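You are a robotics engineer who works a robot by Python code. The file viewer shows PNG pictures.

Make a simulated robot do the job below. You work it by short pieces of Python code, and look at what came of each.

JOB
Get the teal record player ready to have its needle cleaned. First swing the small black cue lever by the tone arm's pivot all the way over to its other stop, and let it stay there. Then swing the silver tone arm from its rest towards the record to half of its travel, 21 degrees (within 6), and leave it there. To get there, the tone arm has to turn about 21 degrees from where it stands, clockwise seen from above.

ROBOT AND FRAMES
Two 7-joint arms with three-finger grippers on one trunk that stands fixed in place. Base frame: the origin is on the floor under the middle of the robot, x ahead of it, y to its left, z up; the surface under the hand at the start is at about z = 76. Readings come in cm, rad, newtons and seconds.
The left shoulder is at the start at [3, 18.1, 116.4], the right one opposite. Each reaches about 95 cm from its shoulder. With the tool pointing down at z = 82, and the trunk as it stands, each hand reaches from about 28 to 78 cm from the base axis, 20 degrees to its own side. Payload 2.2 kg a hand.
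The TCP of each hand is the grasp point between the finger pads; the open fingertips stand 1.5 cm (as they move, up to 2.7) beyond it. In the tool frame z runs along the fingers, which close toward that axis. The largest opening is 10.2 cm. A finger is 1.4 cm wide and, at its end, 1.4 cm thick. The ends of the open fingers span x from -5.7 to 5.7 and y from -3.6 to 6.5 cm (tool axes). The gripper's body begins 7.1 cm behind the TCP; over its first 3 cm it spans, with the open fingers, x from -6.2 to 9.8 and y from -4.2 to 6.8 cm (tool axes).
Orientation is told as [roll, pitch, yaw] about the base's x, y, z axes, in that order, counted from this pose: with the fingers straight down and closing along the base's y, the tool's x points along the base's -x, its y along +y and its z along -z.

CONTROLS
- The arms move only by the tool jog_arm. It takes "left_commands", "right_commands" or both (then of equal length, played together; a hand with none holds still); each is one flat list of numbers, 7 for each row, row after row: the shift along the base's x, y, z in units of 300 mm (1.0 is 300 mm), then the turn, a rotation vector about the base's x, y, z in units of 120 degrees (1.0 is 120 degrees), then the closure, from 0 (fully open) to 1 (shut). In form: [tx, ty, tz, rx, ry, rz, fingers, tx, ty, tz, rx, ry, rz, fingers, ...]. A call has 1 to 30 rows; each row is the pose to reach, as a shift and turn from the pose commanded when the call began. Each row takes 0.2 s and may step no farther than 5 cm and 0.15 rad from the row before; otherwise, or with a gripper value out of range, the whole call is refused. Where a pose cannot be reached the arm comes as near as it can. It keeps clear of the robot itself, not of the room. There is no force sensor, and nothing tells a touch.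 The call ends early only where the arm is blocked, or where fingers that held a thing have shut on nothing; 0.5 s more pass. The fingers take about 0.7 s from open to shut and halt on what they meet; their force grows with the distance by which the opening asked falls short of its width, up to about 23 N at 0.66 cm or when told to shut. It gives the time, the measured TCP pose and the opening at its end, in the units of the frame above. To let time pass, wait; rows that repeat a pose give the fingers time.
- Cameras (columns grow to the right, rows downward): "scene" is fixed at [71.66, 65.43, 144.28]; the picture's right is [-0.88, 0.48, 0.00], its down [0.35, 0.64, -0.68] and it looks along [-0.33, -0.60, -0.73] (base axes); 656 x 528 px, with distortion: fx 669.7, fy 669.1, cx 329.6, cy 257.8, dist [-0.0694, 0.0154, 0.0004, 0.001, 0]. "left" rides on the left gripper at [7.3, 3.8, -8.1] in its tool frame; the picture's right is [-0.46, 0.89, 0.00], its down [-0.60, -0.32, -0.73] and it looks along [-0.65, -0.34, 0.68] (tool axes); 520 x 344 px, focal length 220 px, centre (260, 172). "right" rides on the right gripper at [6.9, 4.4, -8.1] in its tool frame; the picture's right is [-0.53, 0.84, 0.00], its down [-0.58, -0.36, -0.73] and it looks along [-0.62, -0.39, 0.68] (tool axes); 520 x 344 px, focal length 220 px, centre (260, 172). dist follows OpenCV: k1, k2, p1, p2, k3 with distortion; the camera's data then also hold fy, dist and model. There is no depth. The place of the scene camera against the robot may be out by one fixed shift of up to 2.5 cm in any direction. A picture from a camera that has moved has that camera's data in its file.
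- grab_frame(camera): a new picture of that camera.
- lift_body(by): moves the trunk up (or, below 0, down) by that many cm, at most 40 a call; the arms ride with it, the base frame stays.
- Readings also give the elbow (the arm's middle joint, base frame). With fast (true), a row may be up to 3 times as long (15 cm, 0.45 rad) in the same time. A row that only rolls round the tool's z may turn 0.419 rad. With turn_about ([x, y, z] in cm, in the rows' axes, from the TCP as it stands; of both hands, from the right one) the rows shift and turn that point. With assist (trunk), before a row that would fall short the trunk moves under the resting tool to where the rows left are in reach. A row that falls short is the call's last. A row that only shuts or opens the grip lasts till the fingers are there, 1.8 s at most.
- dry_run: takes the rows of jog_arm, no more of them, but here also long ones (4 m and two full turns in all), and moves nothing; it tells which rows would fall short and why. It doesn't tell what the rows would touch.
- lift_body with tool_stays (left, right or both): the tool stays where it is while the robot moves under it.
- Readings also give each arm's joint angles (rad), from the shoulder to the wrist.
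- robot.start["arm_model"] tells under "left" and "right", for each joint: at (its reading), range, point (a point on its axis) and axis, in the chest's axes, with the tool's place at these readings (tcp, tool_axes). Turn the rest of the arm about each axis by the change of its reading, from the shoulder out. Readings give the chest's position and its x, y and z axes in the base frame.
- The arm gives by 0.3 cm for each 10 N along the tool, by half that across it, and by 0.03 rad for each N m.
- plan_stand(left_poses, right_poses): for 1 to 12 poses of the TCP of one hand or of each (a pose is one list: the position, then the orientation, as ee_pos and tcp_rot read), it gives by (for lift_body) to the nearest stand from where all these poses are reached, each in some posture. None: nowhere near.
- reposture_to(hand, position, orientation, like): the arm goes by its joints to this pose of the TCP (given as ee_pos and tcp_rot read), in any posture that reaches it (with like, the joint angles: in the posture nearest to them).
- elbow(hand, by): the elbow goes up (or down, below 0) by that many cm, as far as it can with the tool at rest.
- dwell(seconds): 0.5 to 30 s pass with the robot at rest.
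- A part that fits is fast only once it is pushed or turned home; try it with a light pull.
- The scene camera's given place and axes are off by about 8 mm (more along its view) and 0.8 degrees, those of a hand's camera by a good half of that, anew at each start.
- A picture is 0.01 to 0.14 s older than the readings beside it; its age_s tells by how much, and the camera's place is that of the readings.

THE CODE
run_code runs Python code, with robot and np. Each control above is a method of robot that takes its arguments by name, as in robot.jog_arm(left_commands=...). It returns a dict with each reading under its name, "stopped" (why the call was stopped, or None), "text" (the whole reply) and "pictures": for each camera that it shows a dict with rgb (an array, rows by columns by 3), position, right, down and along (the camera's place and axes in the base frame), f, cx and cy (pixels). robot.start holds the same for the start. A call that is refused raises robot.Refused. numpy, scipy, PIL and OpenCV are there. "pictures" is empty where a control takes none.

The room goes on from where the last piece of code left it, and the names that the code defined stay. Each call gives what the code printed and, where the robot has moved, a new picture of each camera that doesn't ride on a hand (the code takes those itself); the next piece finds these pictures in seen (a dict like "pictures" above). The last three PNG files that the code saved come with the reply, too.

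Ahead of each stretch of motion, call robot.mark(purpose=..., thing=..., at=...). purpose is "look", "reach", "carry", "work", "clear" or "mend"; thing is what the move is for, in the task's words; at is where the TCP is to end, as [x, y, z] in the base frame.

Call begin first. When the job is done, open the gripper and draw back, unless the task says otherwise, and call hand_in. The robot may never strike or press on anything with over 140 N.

Request:
begin()

```text
The code runs in /workdir/runs/start0.
time_s: 0.0
left_ee_pos: [43.13, 45.27, 100.89]
left_tcp_rot: [-0.002, 0.003, -0.001]
left_finger_gap: 10.0
left_joint angles: [0.52, 0.264, 0.136, 1.805, -0.426, 0.803, -0.243]
left_elbow: [16.67, 36.93, 145.36]
right_ee_pos: [56.47, 1.8, 103.04]
right_tcp_rot: [-0.001, 0.002, 0.001]
right_finger_gap: 9.97
right_joint angles: [-0.391, 0.696, 0.22, 1.391, -0.384, 1.005, 0.627]
right_elbow: [30.16, -15.08, 141.67]
trunk travel left (down, up): [-24.8, 29.2]
chest position: [0.54, 0.11, 116.28]
chest axes: [[1.0, 0.0004, -0.0031], [-0.0004, 1.0, -0.0016], [0.0031, 0.0016, 1.0]]
at 0 s; pictures: scene
```

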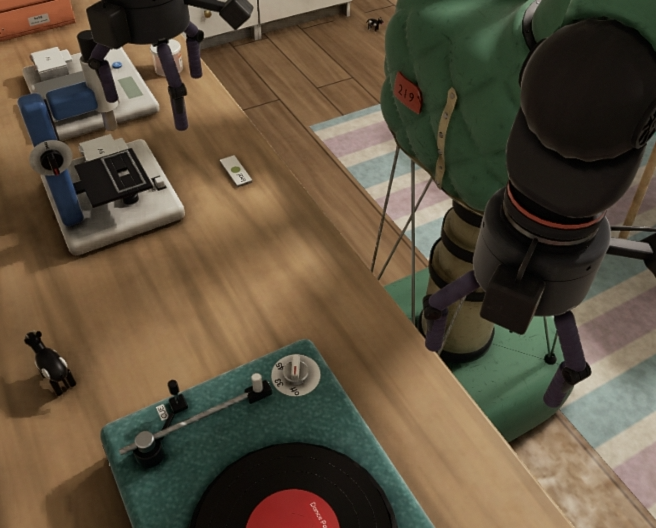

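```python
from PIL import Image
import cv2
print({k:(v if k not in('pictures',) else None) for k,v in robot.start.items()})
P={}
for c in ['scene','left','right']:
    r=robot.grab_frame(camera=c)
    p=r['pictures'][c];P[c]=p
    print(c,{k:v for k,v in p.items() if k!='rgb'})
Image.fromarray(P['scene']['rgb']).crop((80,320,360,528)).resize((1400,1040),Image.LANCZOS).save('s.png')
Image.fromarray(P['left']['rgb']).resize((1300,860),Image.LANCZOS).save('l.png')
Image.fromarray(P['right']['rgb']).resize((1300,860),Image.LANCZOS).save('r.png')
```

```text
{'stopped': None, 'text': 'time_s: 0.0\nleft_ee_pos: [43.13, 45.27, 100.89]\nleft_tcp_rot: [-0.002, 0.003, -0.001]\nleft_finger_gap: 10.0\nleft_joint angles: [0.52, 0.264, 0.136, 1.805, -0.426, 0.803, -0.243]\nleft_elbow: [16.67, 36.93, 145.36]\nright_ee_pos: [56.47, 1.8, 103.04]\nright_tcp_rot: [-0.001, 0.002, 0.001]\nright_finger_gap: 9.97\nright_joint angles: [-0.391, 0.696, 0.22, 1.391, -0.384, 1.005, 0.627]\nright_elbow: [30.16, -15.08, 141.67]\ntrunk travel left (down, up): [-24.8, 29.2]\nchest position: [0.54, 0.11, 116.28]\nchest axes: [[1.0, 0.0004, -0.0031], [-0.0004, 1.0, -0.0016], [0.0031, 0.0016, 1.0]]', 'time_s': 0.0, 'left_ee_pos': [43.13, 45.27, 100.89], 'left_tcp_rot': [-0.002, 0.003, -0.001], 'left_finger_gap': 10.0, 'left_joint angles': [0.52, 0.264, 0.136, 1.805, -0.426, 0.803, -0.243], 'left_elbow': [16.67, 36.93, 145.36], 'right_ee_pos': [56.47, 1.8, 103.04], 'right_tcp_rot': [-0.001, 0.002, 0.001], 'right_finger_gap': 9.97, 'right_joint angles': [-0.391, 0.696, 0.22, 1.391, -0.384, 1.005, 0.627], 'right_elbow': [30.16, -15.08, 141.67], 'trunk travel left (down, up)': [-24.8, 29.2], 'chest position': [0.54, 0.11, 116.28], 'chest axes': [[1.0, 0.0004, -0.0031], [-0.0004, 1.0, -0.0016], [0.0031, 0.0016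, 1.0]], 'pictures': None, 'arm_model': {'left': {'at': [0.52046, 0.26424, 0.13579, 1.80397, -0.42569, 0.8025, -0.24278], 'range': [[-2.25147, 2.25147], [-1.46608, 2.05949], [-0.45379, 1.65806], [0.03491, 2.56563], [-2.86234, 2.86234], [-2.00713, 2.00713], [-3.00197, 3.00197]], 'point': [[2.69, 12.22, -15.57], [2.64, 17.94, 0.17], [6.83, 26.4, 16.34], [16.15, 36.83, 29.35], [25.86, 40.86, 24.21], [42.34, 44.96, 7.98], [42.38, 44.98, 0.98]], 'axis': [[-0.0029, 0.3414, 0.9399], [-0.4963, 0.8155, -0.2978], [-0.4963, 0.8155, -0.2978], [-0.4963, 0.8155, -0.2978], [-0.7016, -0.1747, 0.6909], [-0.2409, 0.9706, 0.0008], [-0.0052, -0.0021, 1.0]], 'slides': [False, False, False, False, False, False, False], 'tcp': [42.46, 45.01, -14.87], 'tool_axes': [[-1.0, -0.0005, -0.0052], [-0.0005, 1.0, 0.0021], [0.0052, 0.0021, -1.0]]}, 'right': {'at': [-0.39183, 0.69639, 0.22061, 1.3905, -0.38432, 1.00514, 0.6264], 'range': [[-2.25147, 2.25147], [-1.46608, 2.05949], [-0.45379, 1.65806], [0.03491, 2.56563], [-2.86234, 2.86234], [-2.00713, 2.00713], [-3.00197, 3.00197]], 'point': [[2.69, -12.54, -15.61], [2.64, -18.31, 0.11], [13.69, -18.95, 15.21], [29.53, -15.67, 25.37], [39.47, -10.23, 22.49], [55.6, 1.45, 10.0], [55.63, 1.47, 3.0]], 'axis': [[0.0029, 0.3444, -0.9388], [-0.3828, 0.8677, 0.3171], [-0.3828, 0.8677, 0.3171], [-0.3828, 0.8677, 0.3171], [0.6862, 0.4969, -0.5312], [-0.5868, 0.8097, -0.0007], [0.005, 0.0027, -1.0]], 'slides': [False, False, False, False, False, False, False], 'tcp': [55.71, 1.51, -12.85], 'tool_axes': [[-1.0, -0.0007, -0.005], [-0.0007, 1.0, 0.0027], [0.005, 0.0027, -1.0]]}}}
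scene {'position': array([ 71.66,  65.43, 144.28]), 'right': array([-0.8776,  0.4795,  0.    ]), 'down': array([ 0.3498,  0.6401, -0.684 ]), 'along': array([-0.328 , -0.6003, -0.7295]), 'f': 669.7, 'cx': 329.6, 'cy': 257.8, 'fy': 669.1, 'dist': array([-0.0694,  0.0154,  0.0004,  0.001 ,  0.    ]), 'model': 'radial', 'age_s': 0.029}
left {'position': array([ 35.81,  49.02, 108.94]), 'right': array([ 4.635e-01,  8.862e-01, -4.000e-04]), 'down': array([ 0.605 , -0.3161,  0.7307]), 'along': array([ 0.6474, -0.3389, -0.6826]), 'f': 219.8, 'cx': 260.0, 'cy': 172.0, 'age_s': 0.048}
right {'position': array([ 49.39,   6.11, 111.11]), 'right': array([ 5.316e-01,  8.471e-01, -3.000e-04]), 'down': array([ 0.5791, -0.3632,  0.7299]), 'along': array([ 0.6181, -0.3881, -0.6835]), 'f': 219.8, 'cx': 260.0, 'cy': 172.0, 'age_s': 0.039}
at 0 s; pictures: s.png, l.png, r.png
```

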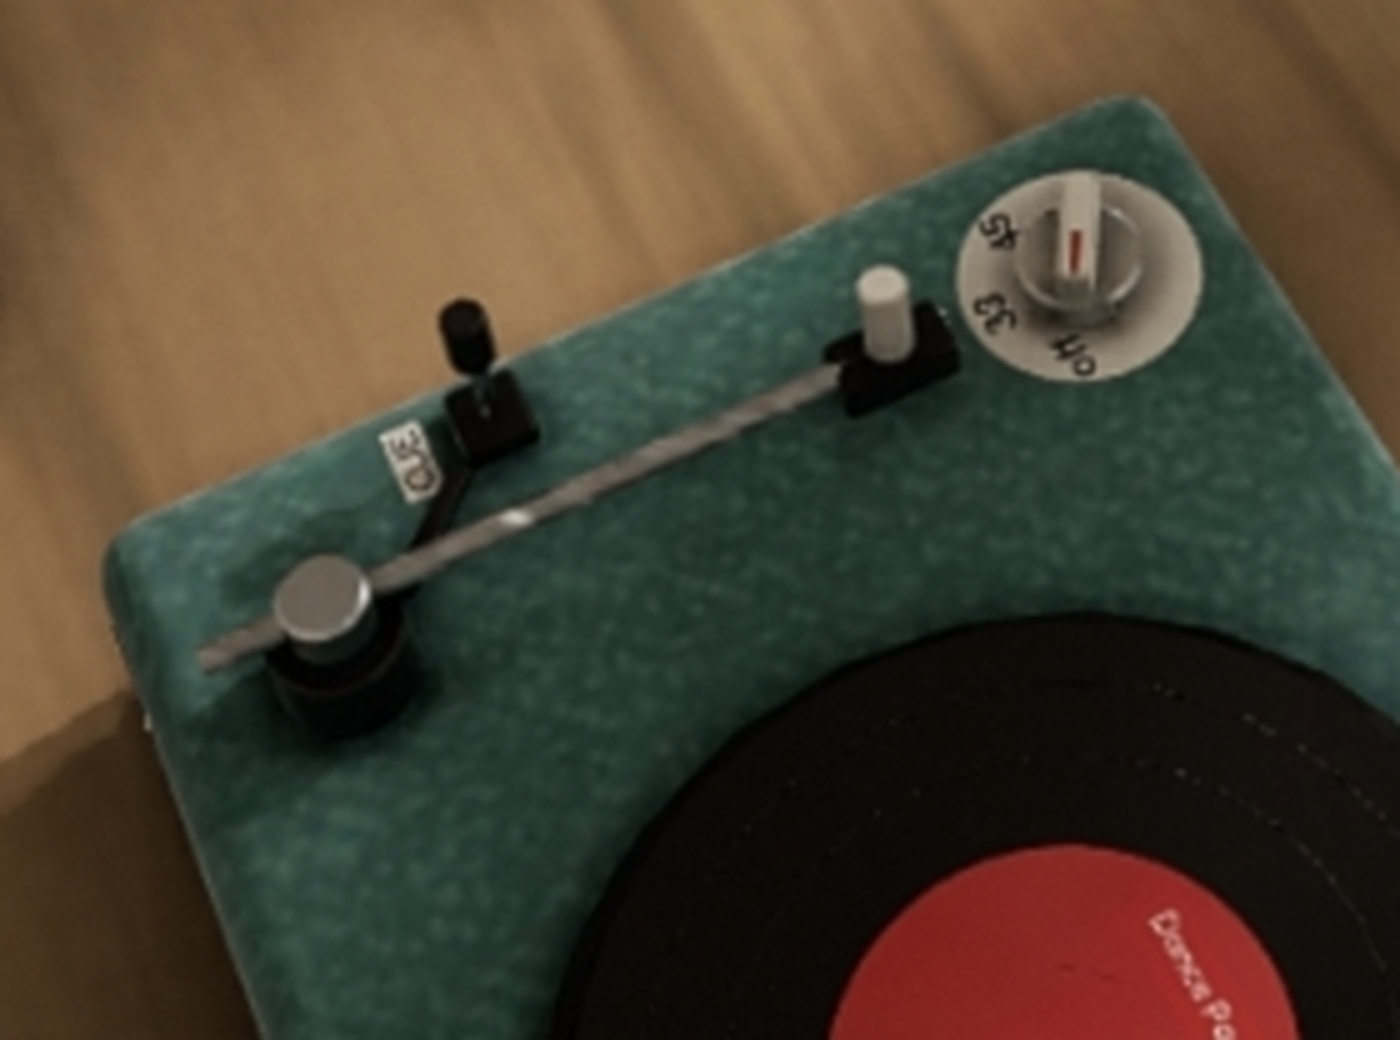

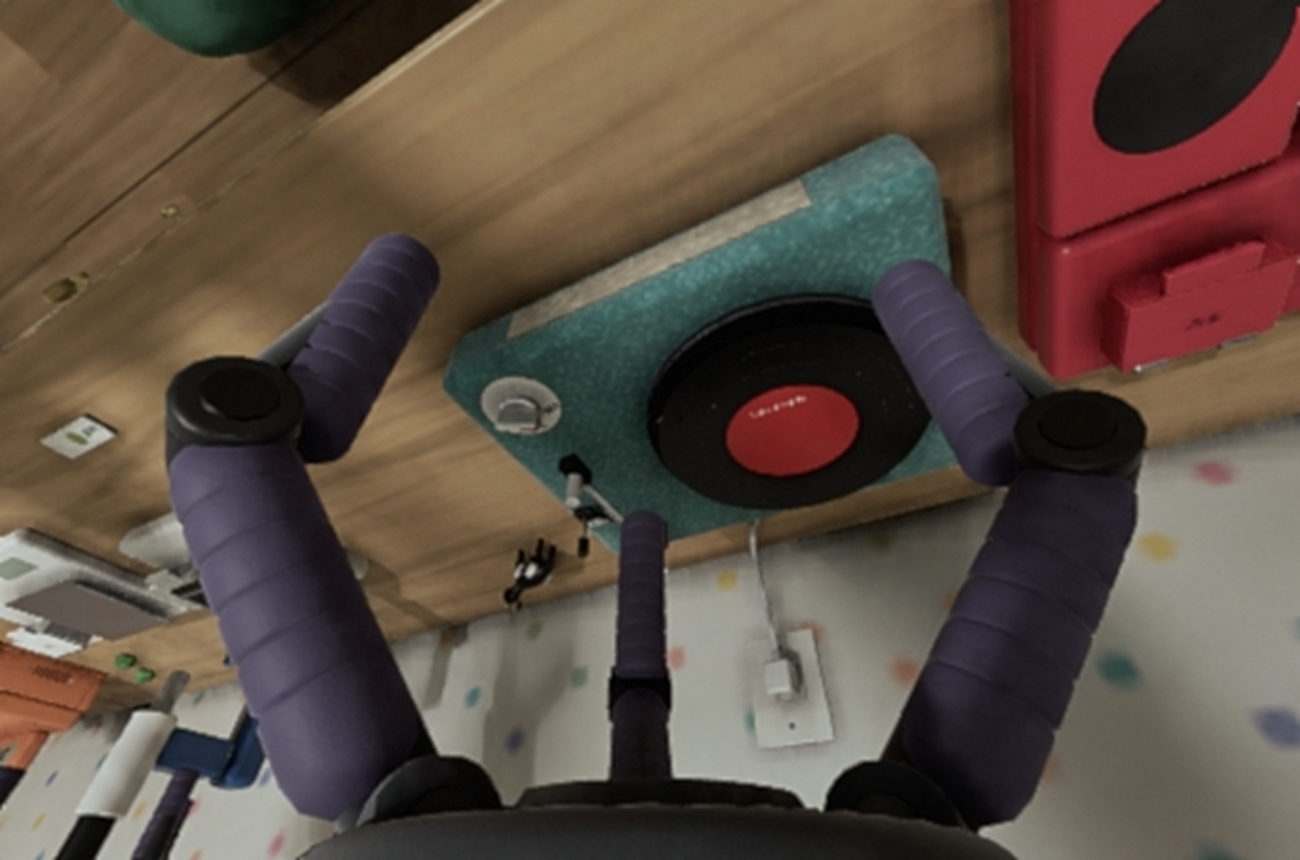

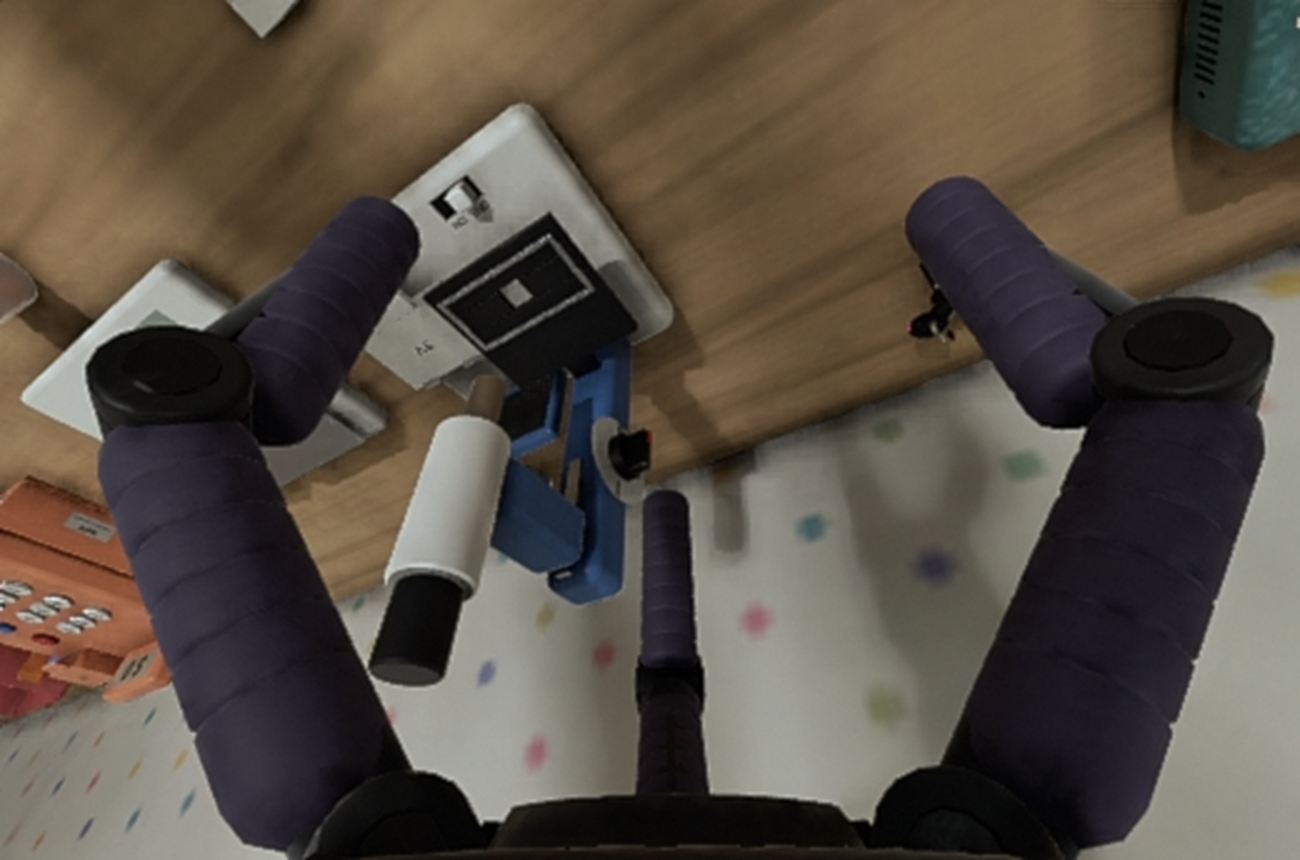

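```python
from PIL import ImageDraw
def crop(p,box,s,name,gam=0.6,grid=10,pts=None):
    a=p['rgb'].astype(float)/255
    a=(a**gam*255).astype(np.uint8)
    im=Image.fromarray(a).crop(box).resize(((box[2]-box[0])*s,(box[3]-box[1])*s),Image.BICUBIC)
    d=ImageDraw.Draw(im)
    if grid:
        for x in range((box[0]//grid+1)*grid,box[2],grid):
            X=(x-box[0]+.5)*s; d.line([(X,0),(X,8)],fill='yellow'); d.text((X+2,8),str(x),fill='yellow')
            for y in range((box[1]//grid+1)*grid,box[3],grid):
                Y=(y-box[1]+.5)*s; d.point([(X,Y),(X+1,Y),(X,Y+1),(X-1,Y),(X,Y-1)],fill='yellow')
        for y in range((box[1]//grid+1)*grid,box[3],grid):
            Y=(y-box[1]+.5)*s; d.line([(0,Y),(8,Y)],fill='yellow'); d.text((10,Y-4),str(y),fill='yellow')
    if pts is not None:
        for u,v in pts:
            X=(u-box[0]+.5)*s;Y=(v-box[1]+.5)*s
            d.ellipse([X-3,Y-3,X+3,Y+3],outline='red')
    im.save(name)
def ray(p,u,v):
    f=p['f'];fy=p.get('fy',f)
    if 'dist' in p:
        K=np.array([[f,0,p['cx']],[0,fy,p['cy']],[0,0,1]])
        x,y=cv2.undistortPoints(np.array([[[u,v]]],float),K,np.array(p['dist'],float))[0,0]
    else: x=(u-p['cx'])/f;y=(v-p['cy'])/fy
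    d=np.array(p['along'])+x*np.array(p['right'])+y*np.array(p['down'])
    return np.array(p['position'],float),d/np.linalg.norm(d)
def proj(p,X):
    d=np.array(X,float)-p['position']
    z=d@p['along'];x=d@p['right']/z;y=d@p['down']/z
    if 'dist' in p:
        k1,k2,p1,p2,k3=p['dist'];r2=x*x+y*y;k=1+k1*r2+k2*r2*r2+k3*r2**3
        x,y=x*k+2*p1*x*y+p2*(r2+2*x*x),y*k+p1*(r2+2*y*y)+2*p2*x*y
    return np.array([p['cx']+p['f']*x,p['cy']+p.get('fy',p['f'])*y])
def tri(*obs):
    A=np.zeros((3,3));b=np.zeros(3);R=[]
    for p,u,v in obs:
        o,d=ray(p,u,v);M=np.eye(3)-np.outer(d,d);A+=M;b+=M@o;R.append((o,M))
    X=np.linalg.solve(A,b)
    return X.round(2),[round(float(np.linalg.norm(M@(X-o))),2) for o,M in R]
def onz(p,u,v,z):
    o,d=ray(p,u,v);return (o+d*(z-o[2])/d[2]).round(2)
crop(P['scene'],(110,365,210,475),10,'s.png')
crop(P['scene'],(225,335,335,415),12,'s2.png')
crop(P['left'],(170,125,290,240),10,'l.png')
```

```text
at 0 s; pictures: s.png, s2.png, l.png
```

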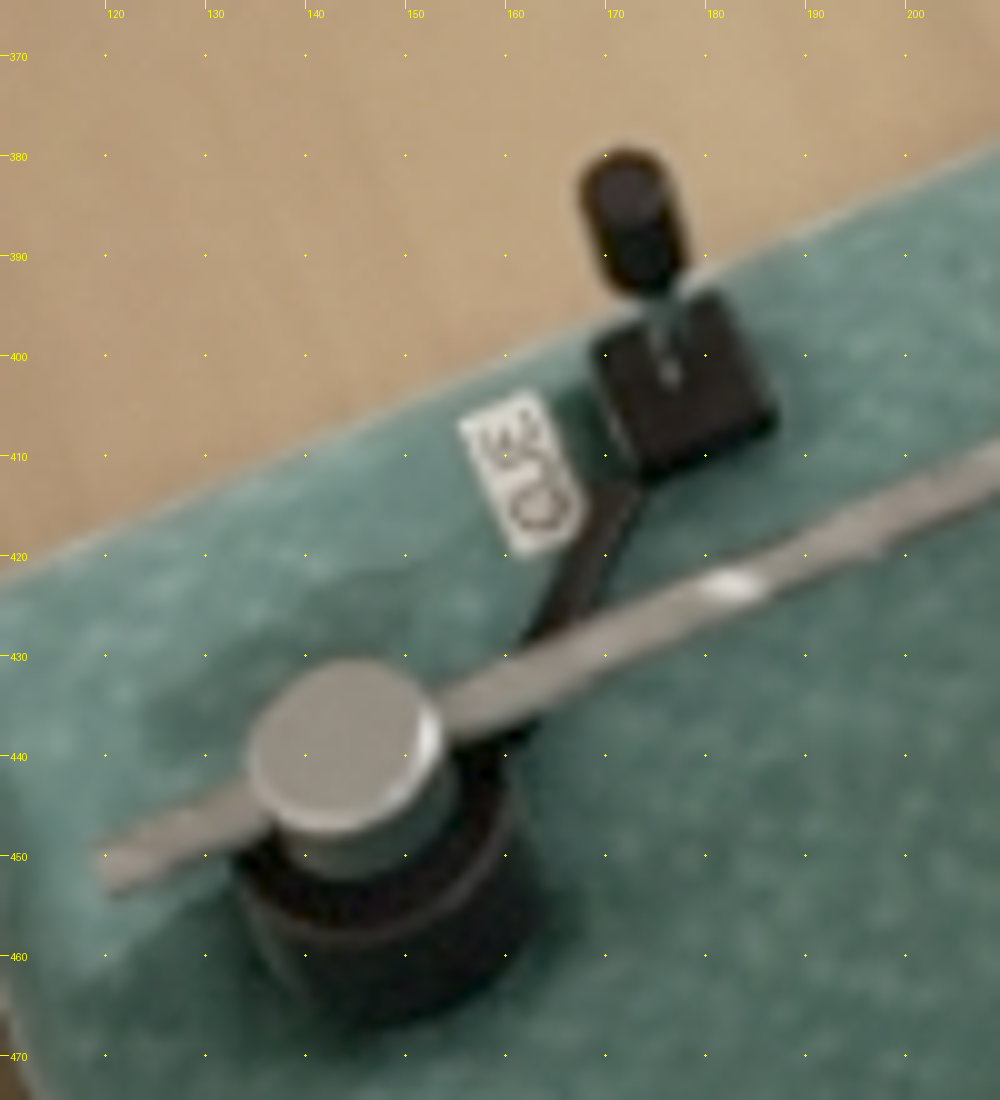

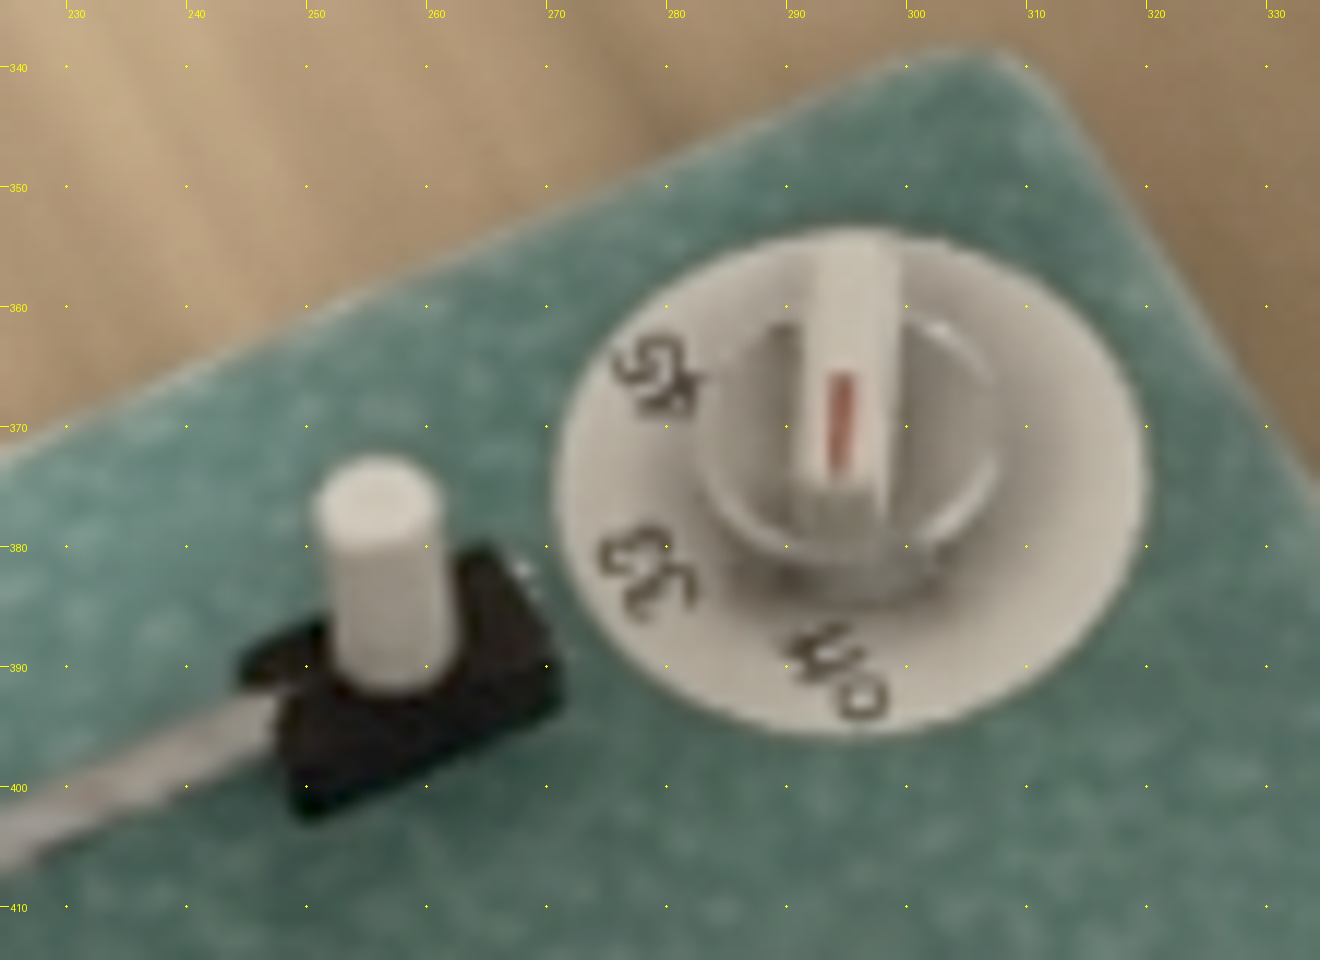

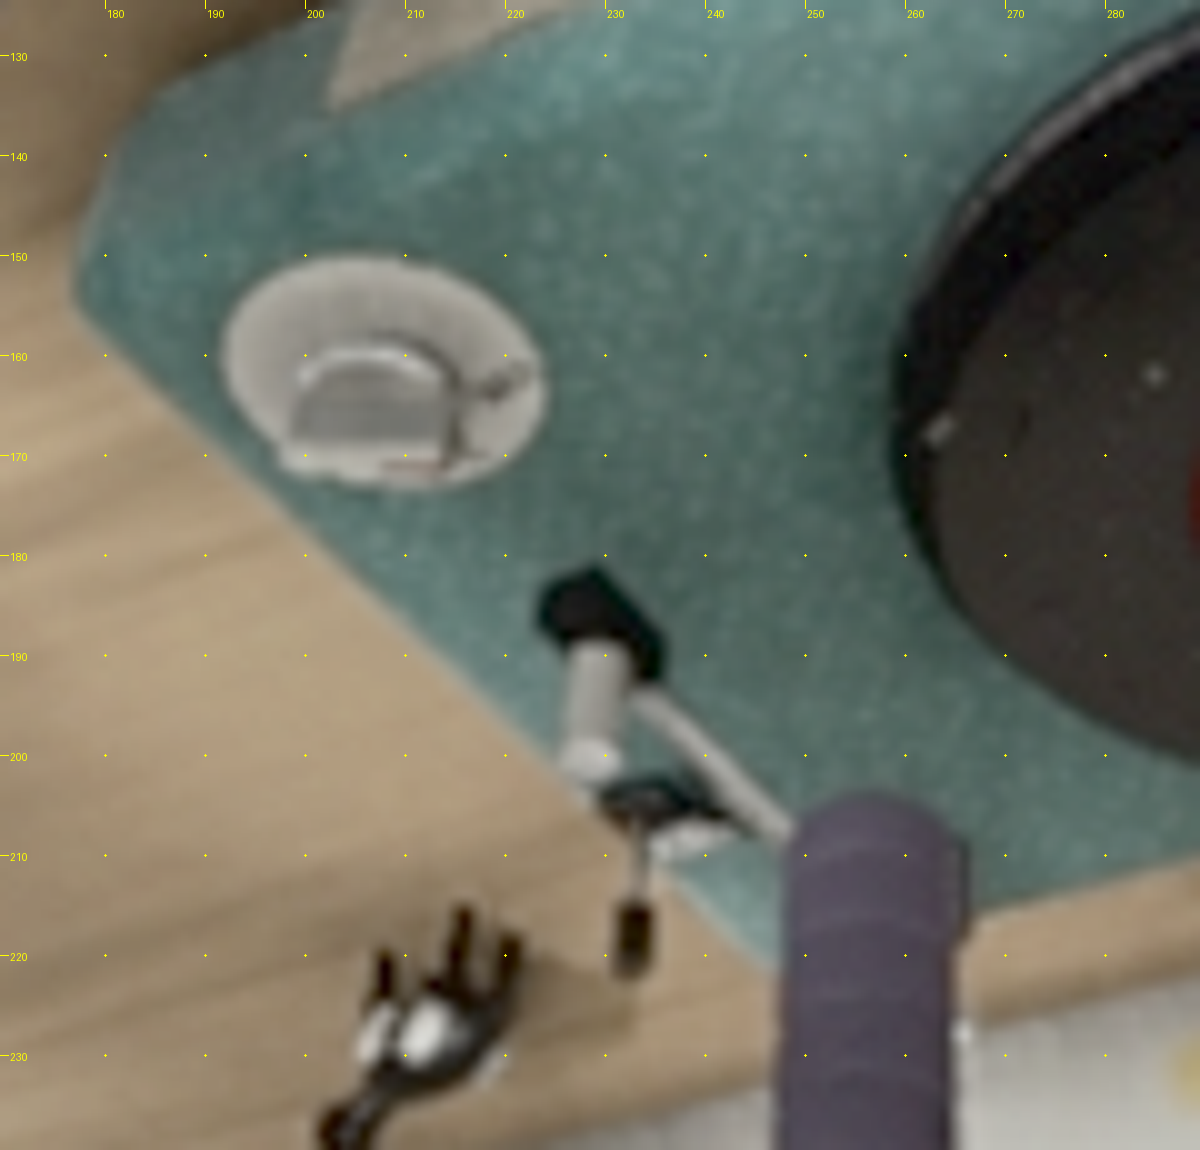

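```python
S=P['scene'];L=P['left']
print('dial',tri((S,295.5,374.8),(L,208,161.7)))
print('red mark',tri((S,294.5,369.8),(L,211.3,171)))
print('post top',tri((S,256,376.3),(L,228.5,200.3)))
print('post base',tri((S,257.3,388),(L,229.7,190)))
print('knob top',tri((S,172,383.3),(L,232.5,221)))
print('knob bot',tri((S,174.3,390.5),(L,233,215.3)))
print('lever base',tri((S,176.6,402.3),(L,233.5,206)))
print('label',tri((S,162,411.7),(L,238.5,208.5)))
for z in (82,84,86,88):
    print(z,'pivot',onz(S,144,438.8,z),'corner',onz(S,307,338,z),onz(S,101,427,z), onz(S,434,527,z),onz(S,133,527,z))
# finger positions vs. the scene
for n in ('left','right'):
    print(n,proj(S,robot.start[n+'_ee_pos']))
crop(S,(400,230,620,430),5,'s.png',pts=[proj(S,robot.start['left_ee_pos'])],grid=20)
crop(S,(60,0,280,160),5,'s2.png',pts=[proj(S,robot.start['right_ee_pos'])],grid=20)
```

```text
dial (array([55.39, 28.08, 81.55]), [0.44, 0.44])
red mark (array([55.8 , 28.87, 83.82]), [0.47, 0.47])
post top (array([60.41, 29.71, 87.14]), [0.42, 0.42])
post base (array([60.43, 29.67, 84.9 ]), [0.44, 0.44])
knob top (array([68.06, 25.54, 85.95]), [0.34, 0.34])
knob bot (array([68.06, 25.54, 84.61]), [0.32, 0.32])
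lever base (array([68.18, 25.37, 82.16]), [0.3, 0.3])
label (array([69.93, 25.51, 81.82]), [0.32, 0.32])
82 pivot [72.58 27.39 82.  ] corner [51.99 24.01 82.  ] [76.15 23.97 82.  ] [51.65 49.11 82.  ] [76.44 35.71 82.  ]
84 pivot [72.55 28.62 84.  ] corner [52.62 25.34 84.  ] [76.  25.3 84. ] [52.29 49.64 84.  ] [76.29 36.66 84.  ]
86 pivot [72.52 29.84 86.  ] corner [53.25 26.67 86.  ] [75.86 26.63 86.  ] [52.93 50.16 86.  ] [76.13 37.62 86.  ]
88 pivot [72.49 31.06 88.  ] corner [53.88 28.   88.  ] [75.72 27.96 88.  ] [53.58 50.68 88.  ] [75.98 38.57 88.  ]
left [522.29770582 342.89922505]
right [173.95480342  96.31642779]
at 0 s; pictures: s.png, s2.png
```

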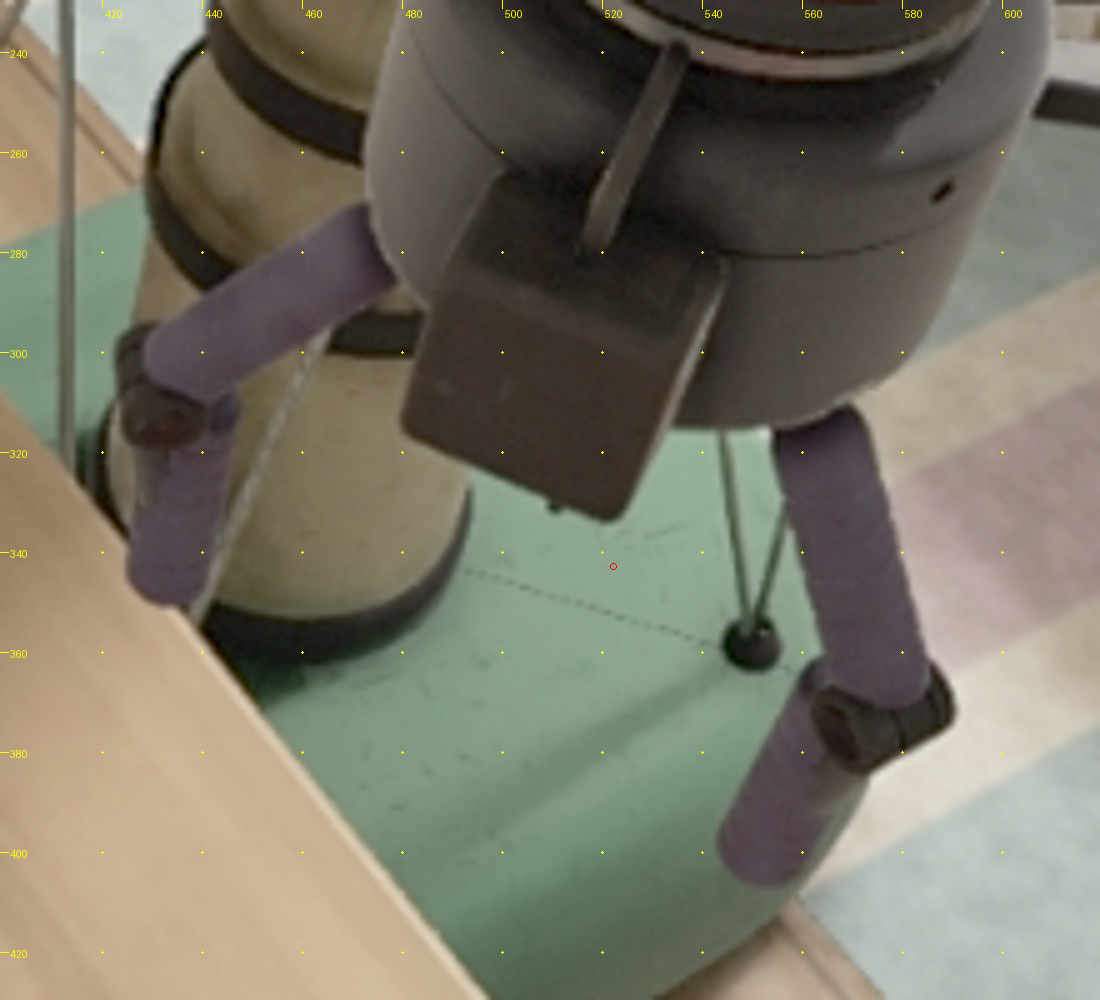

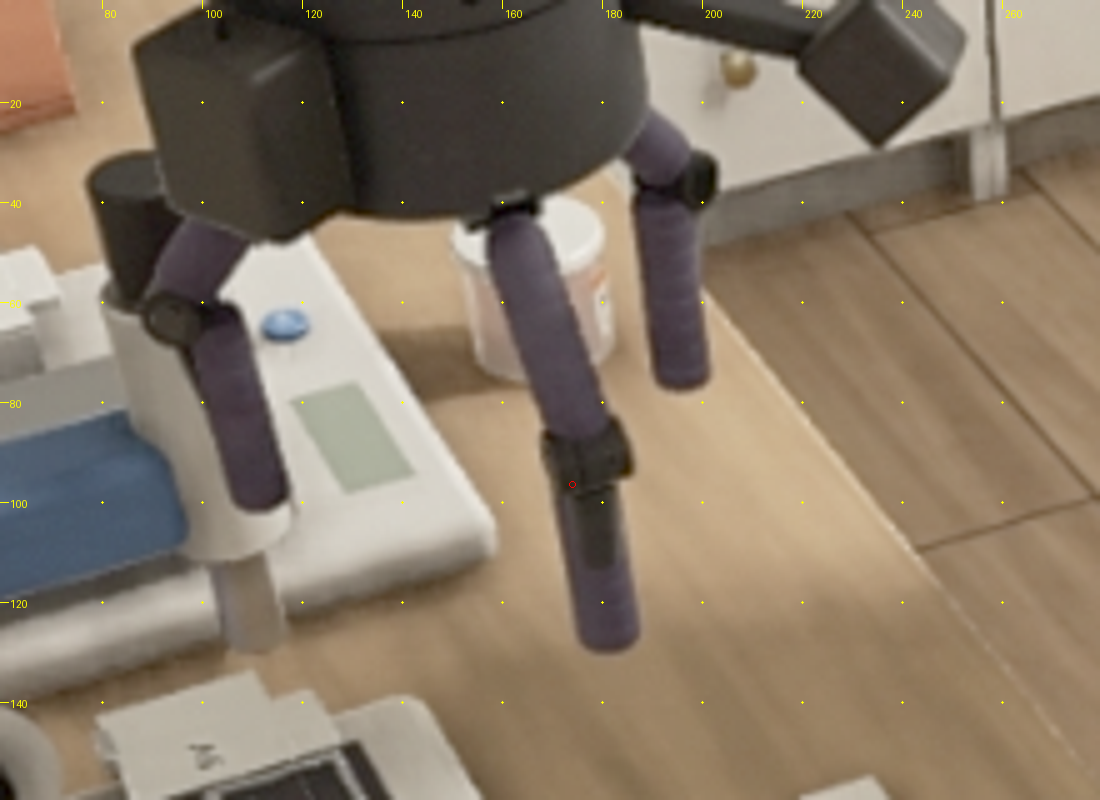

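```python
from scipy.spatial.transform import Rotation as Rot
from scipy.optimize import least_squares
R0=np.diag([-1.,1,-1])
def toolR(rpy): return Rot.from_euler('xyz',rpy).as_matrix()@R0
def adj(p,dt,dr):
    q=dict(p);M=Rot.from_rotvec(dr).as_matrix()
    q['position']=np.array(p['position'])+dt
    for k in('right','down','along'): q[k]=M@np.array(p[k])
    return q
st=robot.start
tips=[np.array([0,5.8,1.3]),np.array([-5.02,-2.9,1.3]),np.array([5.02,-2.9,1.3])]
def W(n,t,r=st): return np.array(r[n+'_ee_pos'])+toolR(r[n+'_tcp_rot'])@t
obs=[(W('right',tips[0]),(181.3,126)),(W('right',tips[1]),(111.7,97.8)),(W('right',tips[2]),(196,73.5)),(W('left',tips[0]),(552,398.5)),(W('left',tips[1]),(433,343))]
for X,uv in obs: print(proj(S,X).round(1),uv)
for t in tips: print('L',proj(L,W('left',t)).round(1)*2.5)
def res(x):
    q=adj(S,x[:3],x[3:])
    return np.concatenate([(proj(q,X)-uv)/1.0 for X,uv in obs]+[x[:3]/1.3,x[3:]/0.01])
s=least_squares(res,np.zeros(6));print(s.x.round(3),s.fun.round(1))
S1=adj(S,s.x[:3],s.x[3:])
F={'dial':((295.5,374.8),(208,161.7)),'red':((294.5,369.8),(211.3,171)),'ptop':((256,376.3),(228.5,200.3)),'pbase':((257.3,388),(229.7,190)),'ktop':((172,383.3),(232.5,221)),'kbot':((174.3,390.5),(233,215.3)),'lbase':((176.6,402.3),(233.5,206)),'label':((162,411.7),(238.5,208.5))}
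for k,(a,b) in F.items(): print(k,tri((S1,*a),(L,*b)))
print(robot.dry_run(left_commands=[(69.5-43.13)/30,(26-45.27)/30,(93-100.89)/30,0,0,.25,1,(70.5-43.13)/30,(25.5-45.27)/30,(87-100.89)/30,0,0,.25,1])['text'])
```

```text
[194.2 133.4] (181.3, 126)
[124.9 106.1] (111.7, 97.8)
[208.3  81.8] (196, 73.5)
[567.3 407. ] (552, 398.5)
[447.7 351.2] (433, 343)
L [924.5 269. ]
L [644. 520.]
L [387.75 249.  ]
[-0.716  0.535 -0.4    0.007  0.001 -0.004] [-0.2 -0.6  0.2  0.3  0.1  0.4  0.1  0.1 -0.1 -0.  -0.6  0.4 -0.3  0.7
  0.1 -0.4]
dial (array([54.68, 29.37, 82.35]), [0.12, 0.12])
red (array([55.08, 30.11, 84.53]), [0.07, 0.07])
ptop (array([59.59, 30.83, 87.66]), [0.1, 0.1])
pbase (array([59.62, 30.8 , 85.48]), [0.1, 0.1])
ktop (array([67.08, 26.72, 86.43]), [0.17, 0.17])
kbot (array([67.08, 26.72, 85.12]), [0.19, 0.19])
lbase (array([67.21, 26.57, 82.74]), [0.23, 0.23])
label (array([68.93, 26.69, 82.39]), [0.22, 0.22])
every row is in reach
at 0 s; pictures: scene
```

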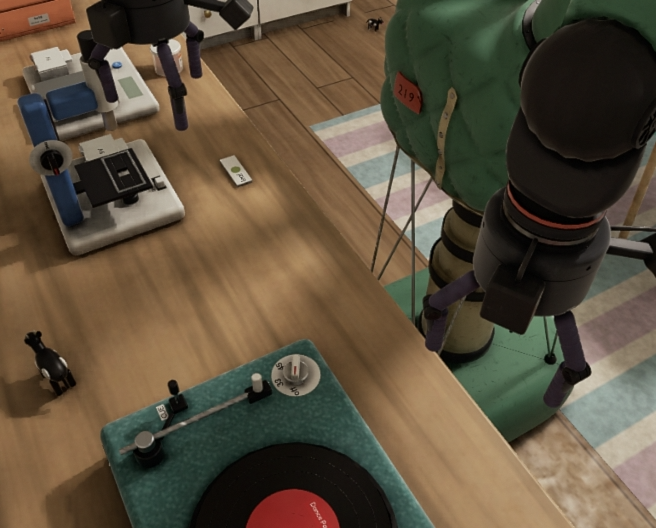

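```python
cmd={'p':np.array(st['left_ee_pos'],float),'R':Rot.identity(),'g':0.}
last=st
def rows_for(poses):
    out=[]
    for p,R,g in poses:
        out+=list((np.array(p)-cmd['p'])/30)+list((R*cmd['R'].inv()).as_rotvec()/np.radians(120))+[float(np.clip(g,0,1))]
    return [float(x) for x in out]
def play(poses):
    global last
    r=robot.jog_arm(left_commands=rows_for(poses))
    cmd['p'],cmd['R'],cmd['g']=np.array(poses[-1][0],float),poses[-1][1],poses[-1][2]
    last=r
    print('stopped',r['stopped'],'t',r['time_s'],'cmd',cmd['p'].round(2),'at',r['left_ee_pos'],r['left_tcp_rot'],'gap',r['left_finger_gap'])
    return r
def path(p1,R1=None,g1=None,n=8,via=None):
    p0,Ra,g0=cmd['p'],cmd['R'],cmd['g'];p1=np.array(p1,float)
    R1=Ra if R1 is None else R1; g1=g0 if g1 is None else g1
    rv=(R1*Ra.inv()).as_rotvec();out=[]
    for i in range(1,n+1):
        t=i/n;s=t*t*(3-2*t)
        p=p0+(p1-p0)*s if via is None else (1-s)**2*p0+2*s*(1-s)*np.array(via)+s*s*p1
        out.append((p,Rot.from_rotvec(rv*s)*Ra,g0+(g1-g0)*s))
    return out
def yaw(d): return Rot.from_euler('z',d,degrees=True)
shots=[]
def snap():
    a=robot.grab_frame(camera='scene')['pictures']['scene'];b=robot.grab_frame(camera='left')['pictures']['left']
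    shots.append((a,b,last));return a,b
robot.mark(purpose='reach',thing='small black cue lever',at=[68,26.7,92.5])
play(path([68,26.7,92.5],yaw(30),1.0,n=14,via=[62,31,98]))
a,b=snap()
Image.fromarray(b['rgb']).resize((1300,860),Image.LANCZOS).save('l.png')
u,v=proj(b,[67.1,26.7,84]).astype(int);print(u,v)
crop(b,(u-60,max(v-50,0),u+80,v+60),9,'l2.png')
```

```text
stopped None t 4.0 cmd [68.  26.7 92.5] at [67.92, 26.59, 92.65] [0.003, 0.003, 0.525] gap 0.0
261 76
at 4 s; pictures: scene, l.png, l2.png
```

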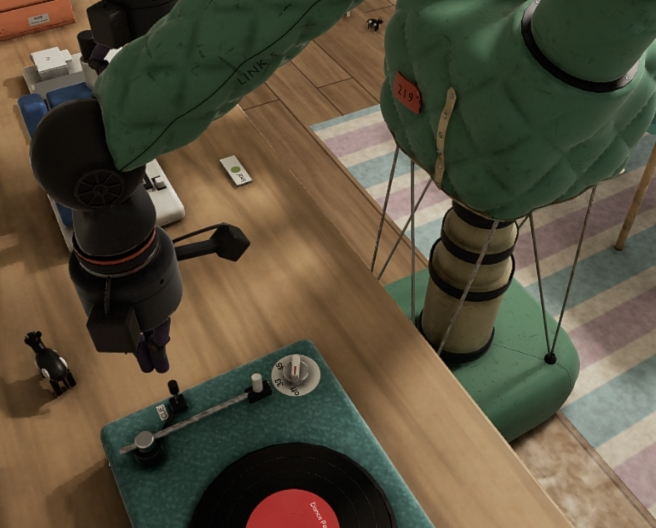

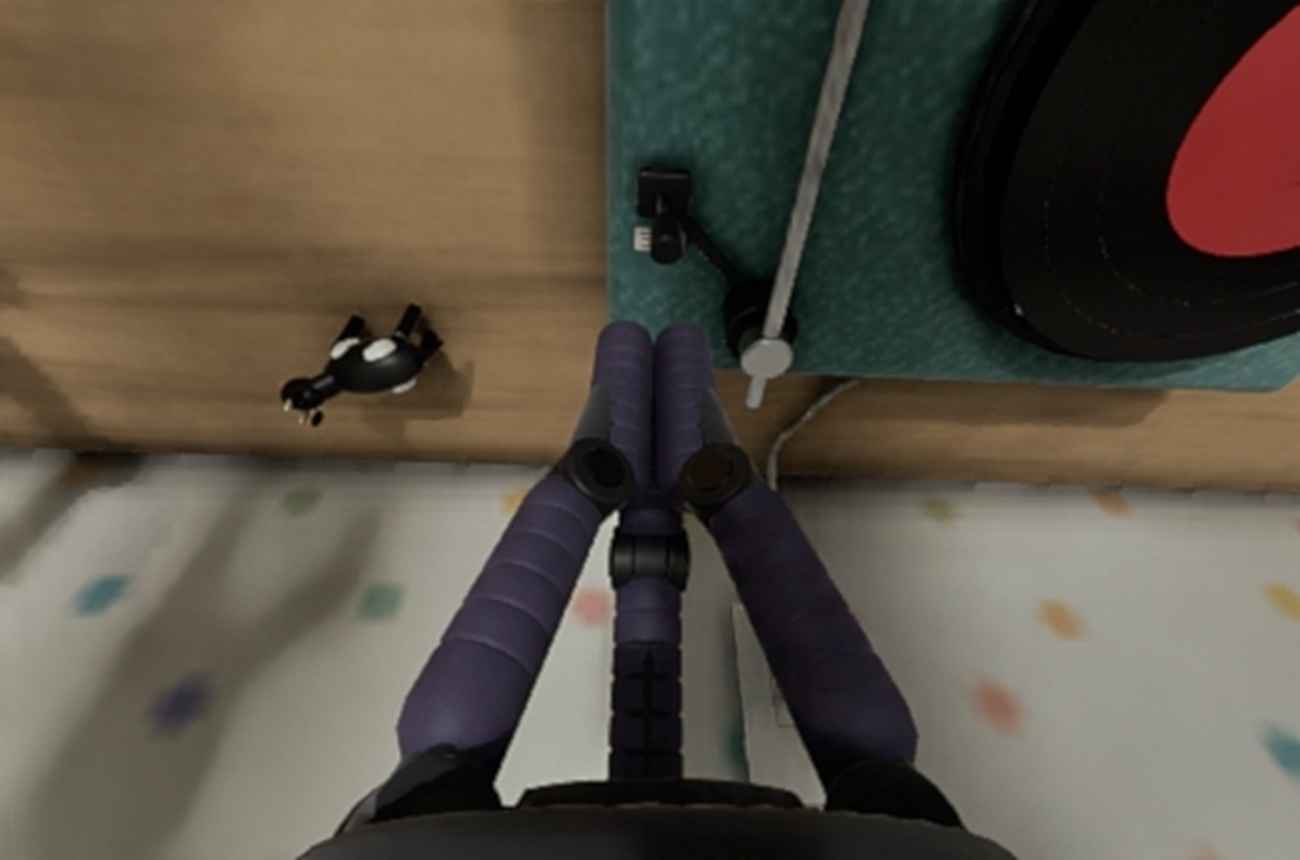

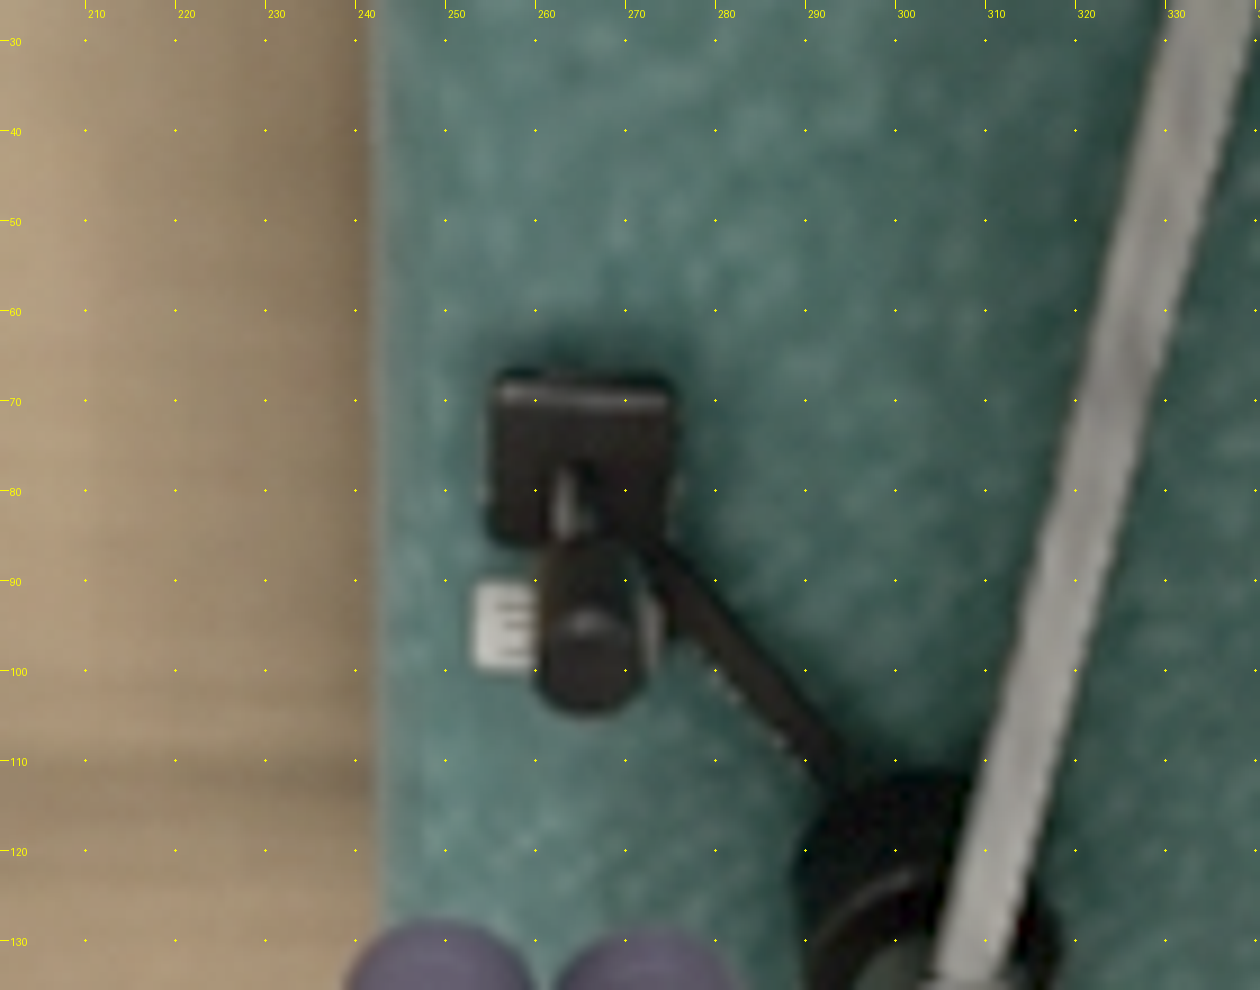

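```python
def stack(c,n=6):
    ps=[robot.grab_frame(camera=c)['pictures'][c] for _ in range(n)]
    q=dict(ps[0]);q['rgb']=np.mean([p['rgb'].astype(float) for p in ps],0);return q
L2=stack('left',4);A2=a
crop(L2,(235,55,335,170),10,'l.png',gam=0.45)
crop(a,(115,315,215,425),10,'s.png',gam=0.5,pts=[proj(S1,np.array(last['left_ee_pos'])-[0,0,d]) for d in (0,1,2,2.7)])
print({k:v for k,v in L2.items() if k!='rgb'})
print(last['text'])
for k,uv in (('ktop',(265.8,99.3)),('lbase',(264.7,78.5)),('label',(263.5,95.3))):
    print(k,tri((S1,*F[k][0]),(L,*F[k][1]),(L2,*uv)),tri((L,*F[k][1]),(L2,*uv)),tri((S1,*F[k][0]),(L2,*uv)))
```

```text
{'position': array([ 59.83,  26.24, 100.74]), 'right': array([-4.260e-02,  9.991e-01,  9.000e-04]), 'down': array([0.6828, 0.0284, 0.7301]), 'along': array([ 0.7295,  0.0317, -0.6834]), 'f': 219.8, 'cx': 260.0, 'cy': 172.0, 'age_s': 0.05}
time_s: 4.0
left_ee_pos: [67.92, 26.59, 92.65]
left_tcp_rot: [0.003, 0.003, 0.525]
left_finger_gap: 0.0
left_joint angles: [0.126, 0.958, 0.086, 1.068, -0.41, 1.023, 0.614]
left_elbow: [36.21, 27.94, 131.01]
right_ee_pos: [56.44, 1.77, 103.02]
right_tcp_rot: [-0.003, 0.002, 0.001]
right_finger_gap: 9.97
right_joint angles: [-0.394, 0.695, 0.222, 1.393, -0.386, 1.005, 0.63]
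right_elbow: [29.75, -15.39, 141.59]
left joints allow a turn about the tool's z of: [3.491, -2.269]
trunk travel left (down, up): [-24.8, 29.2]
chest position: [0.51, 0.08, 116.3]
chest axes: [[1.0, 0.0, -0.004], [0.0, 1.0, -0.0009], [0.004, 0.0009, 1.0]]
ktop (array([67.17, 26.87, 86.64]), [0.16, 0.31, 0.3]) (array([67.18, 26.8 , 86.7 ]), [0.29, 0.29]) (array([67.25, 27.06, 86.82]), [0.15, 0.15])
lbase (array([67.29, 26.8 , 83.02]), [0.19, 0.42, 0.36]) (array([67.26, 26.73, 83.15]), [0.37, 0.37]) (array([67.4 , 27.05, 83.25]), [0.15, 0.15])
label (array([69.  , 26.85, 82.62]), [0.2, 0.35, 0.29]) (array([68.96, 26.78, 82.75]), [0.3, 0.3]) (array([69.09, 27.05, 82.76]), [0.16, 0.16])
at 4 s; pictures: l.png, s.png
```

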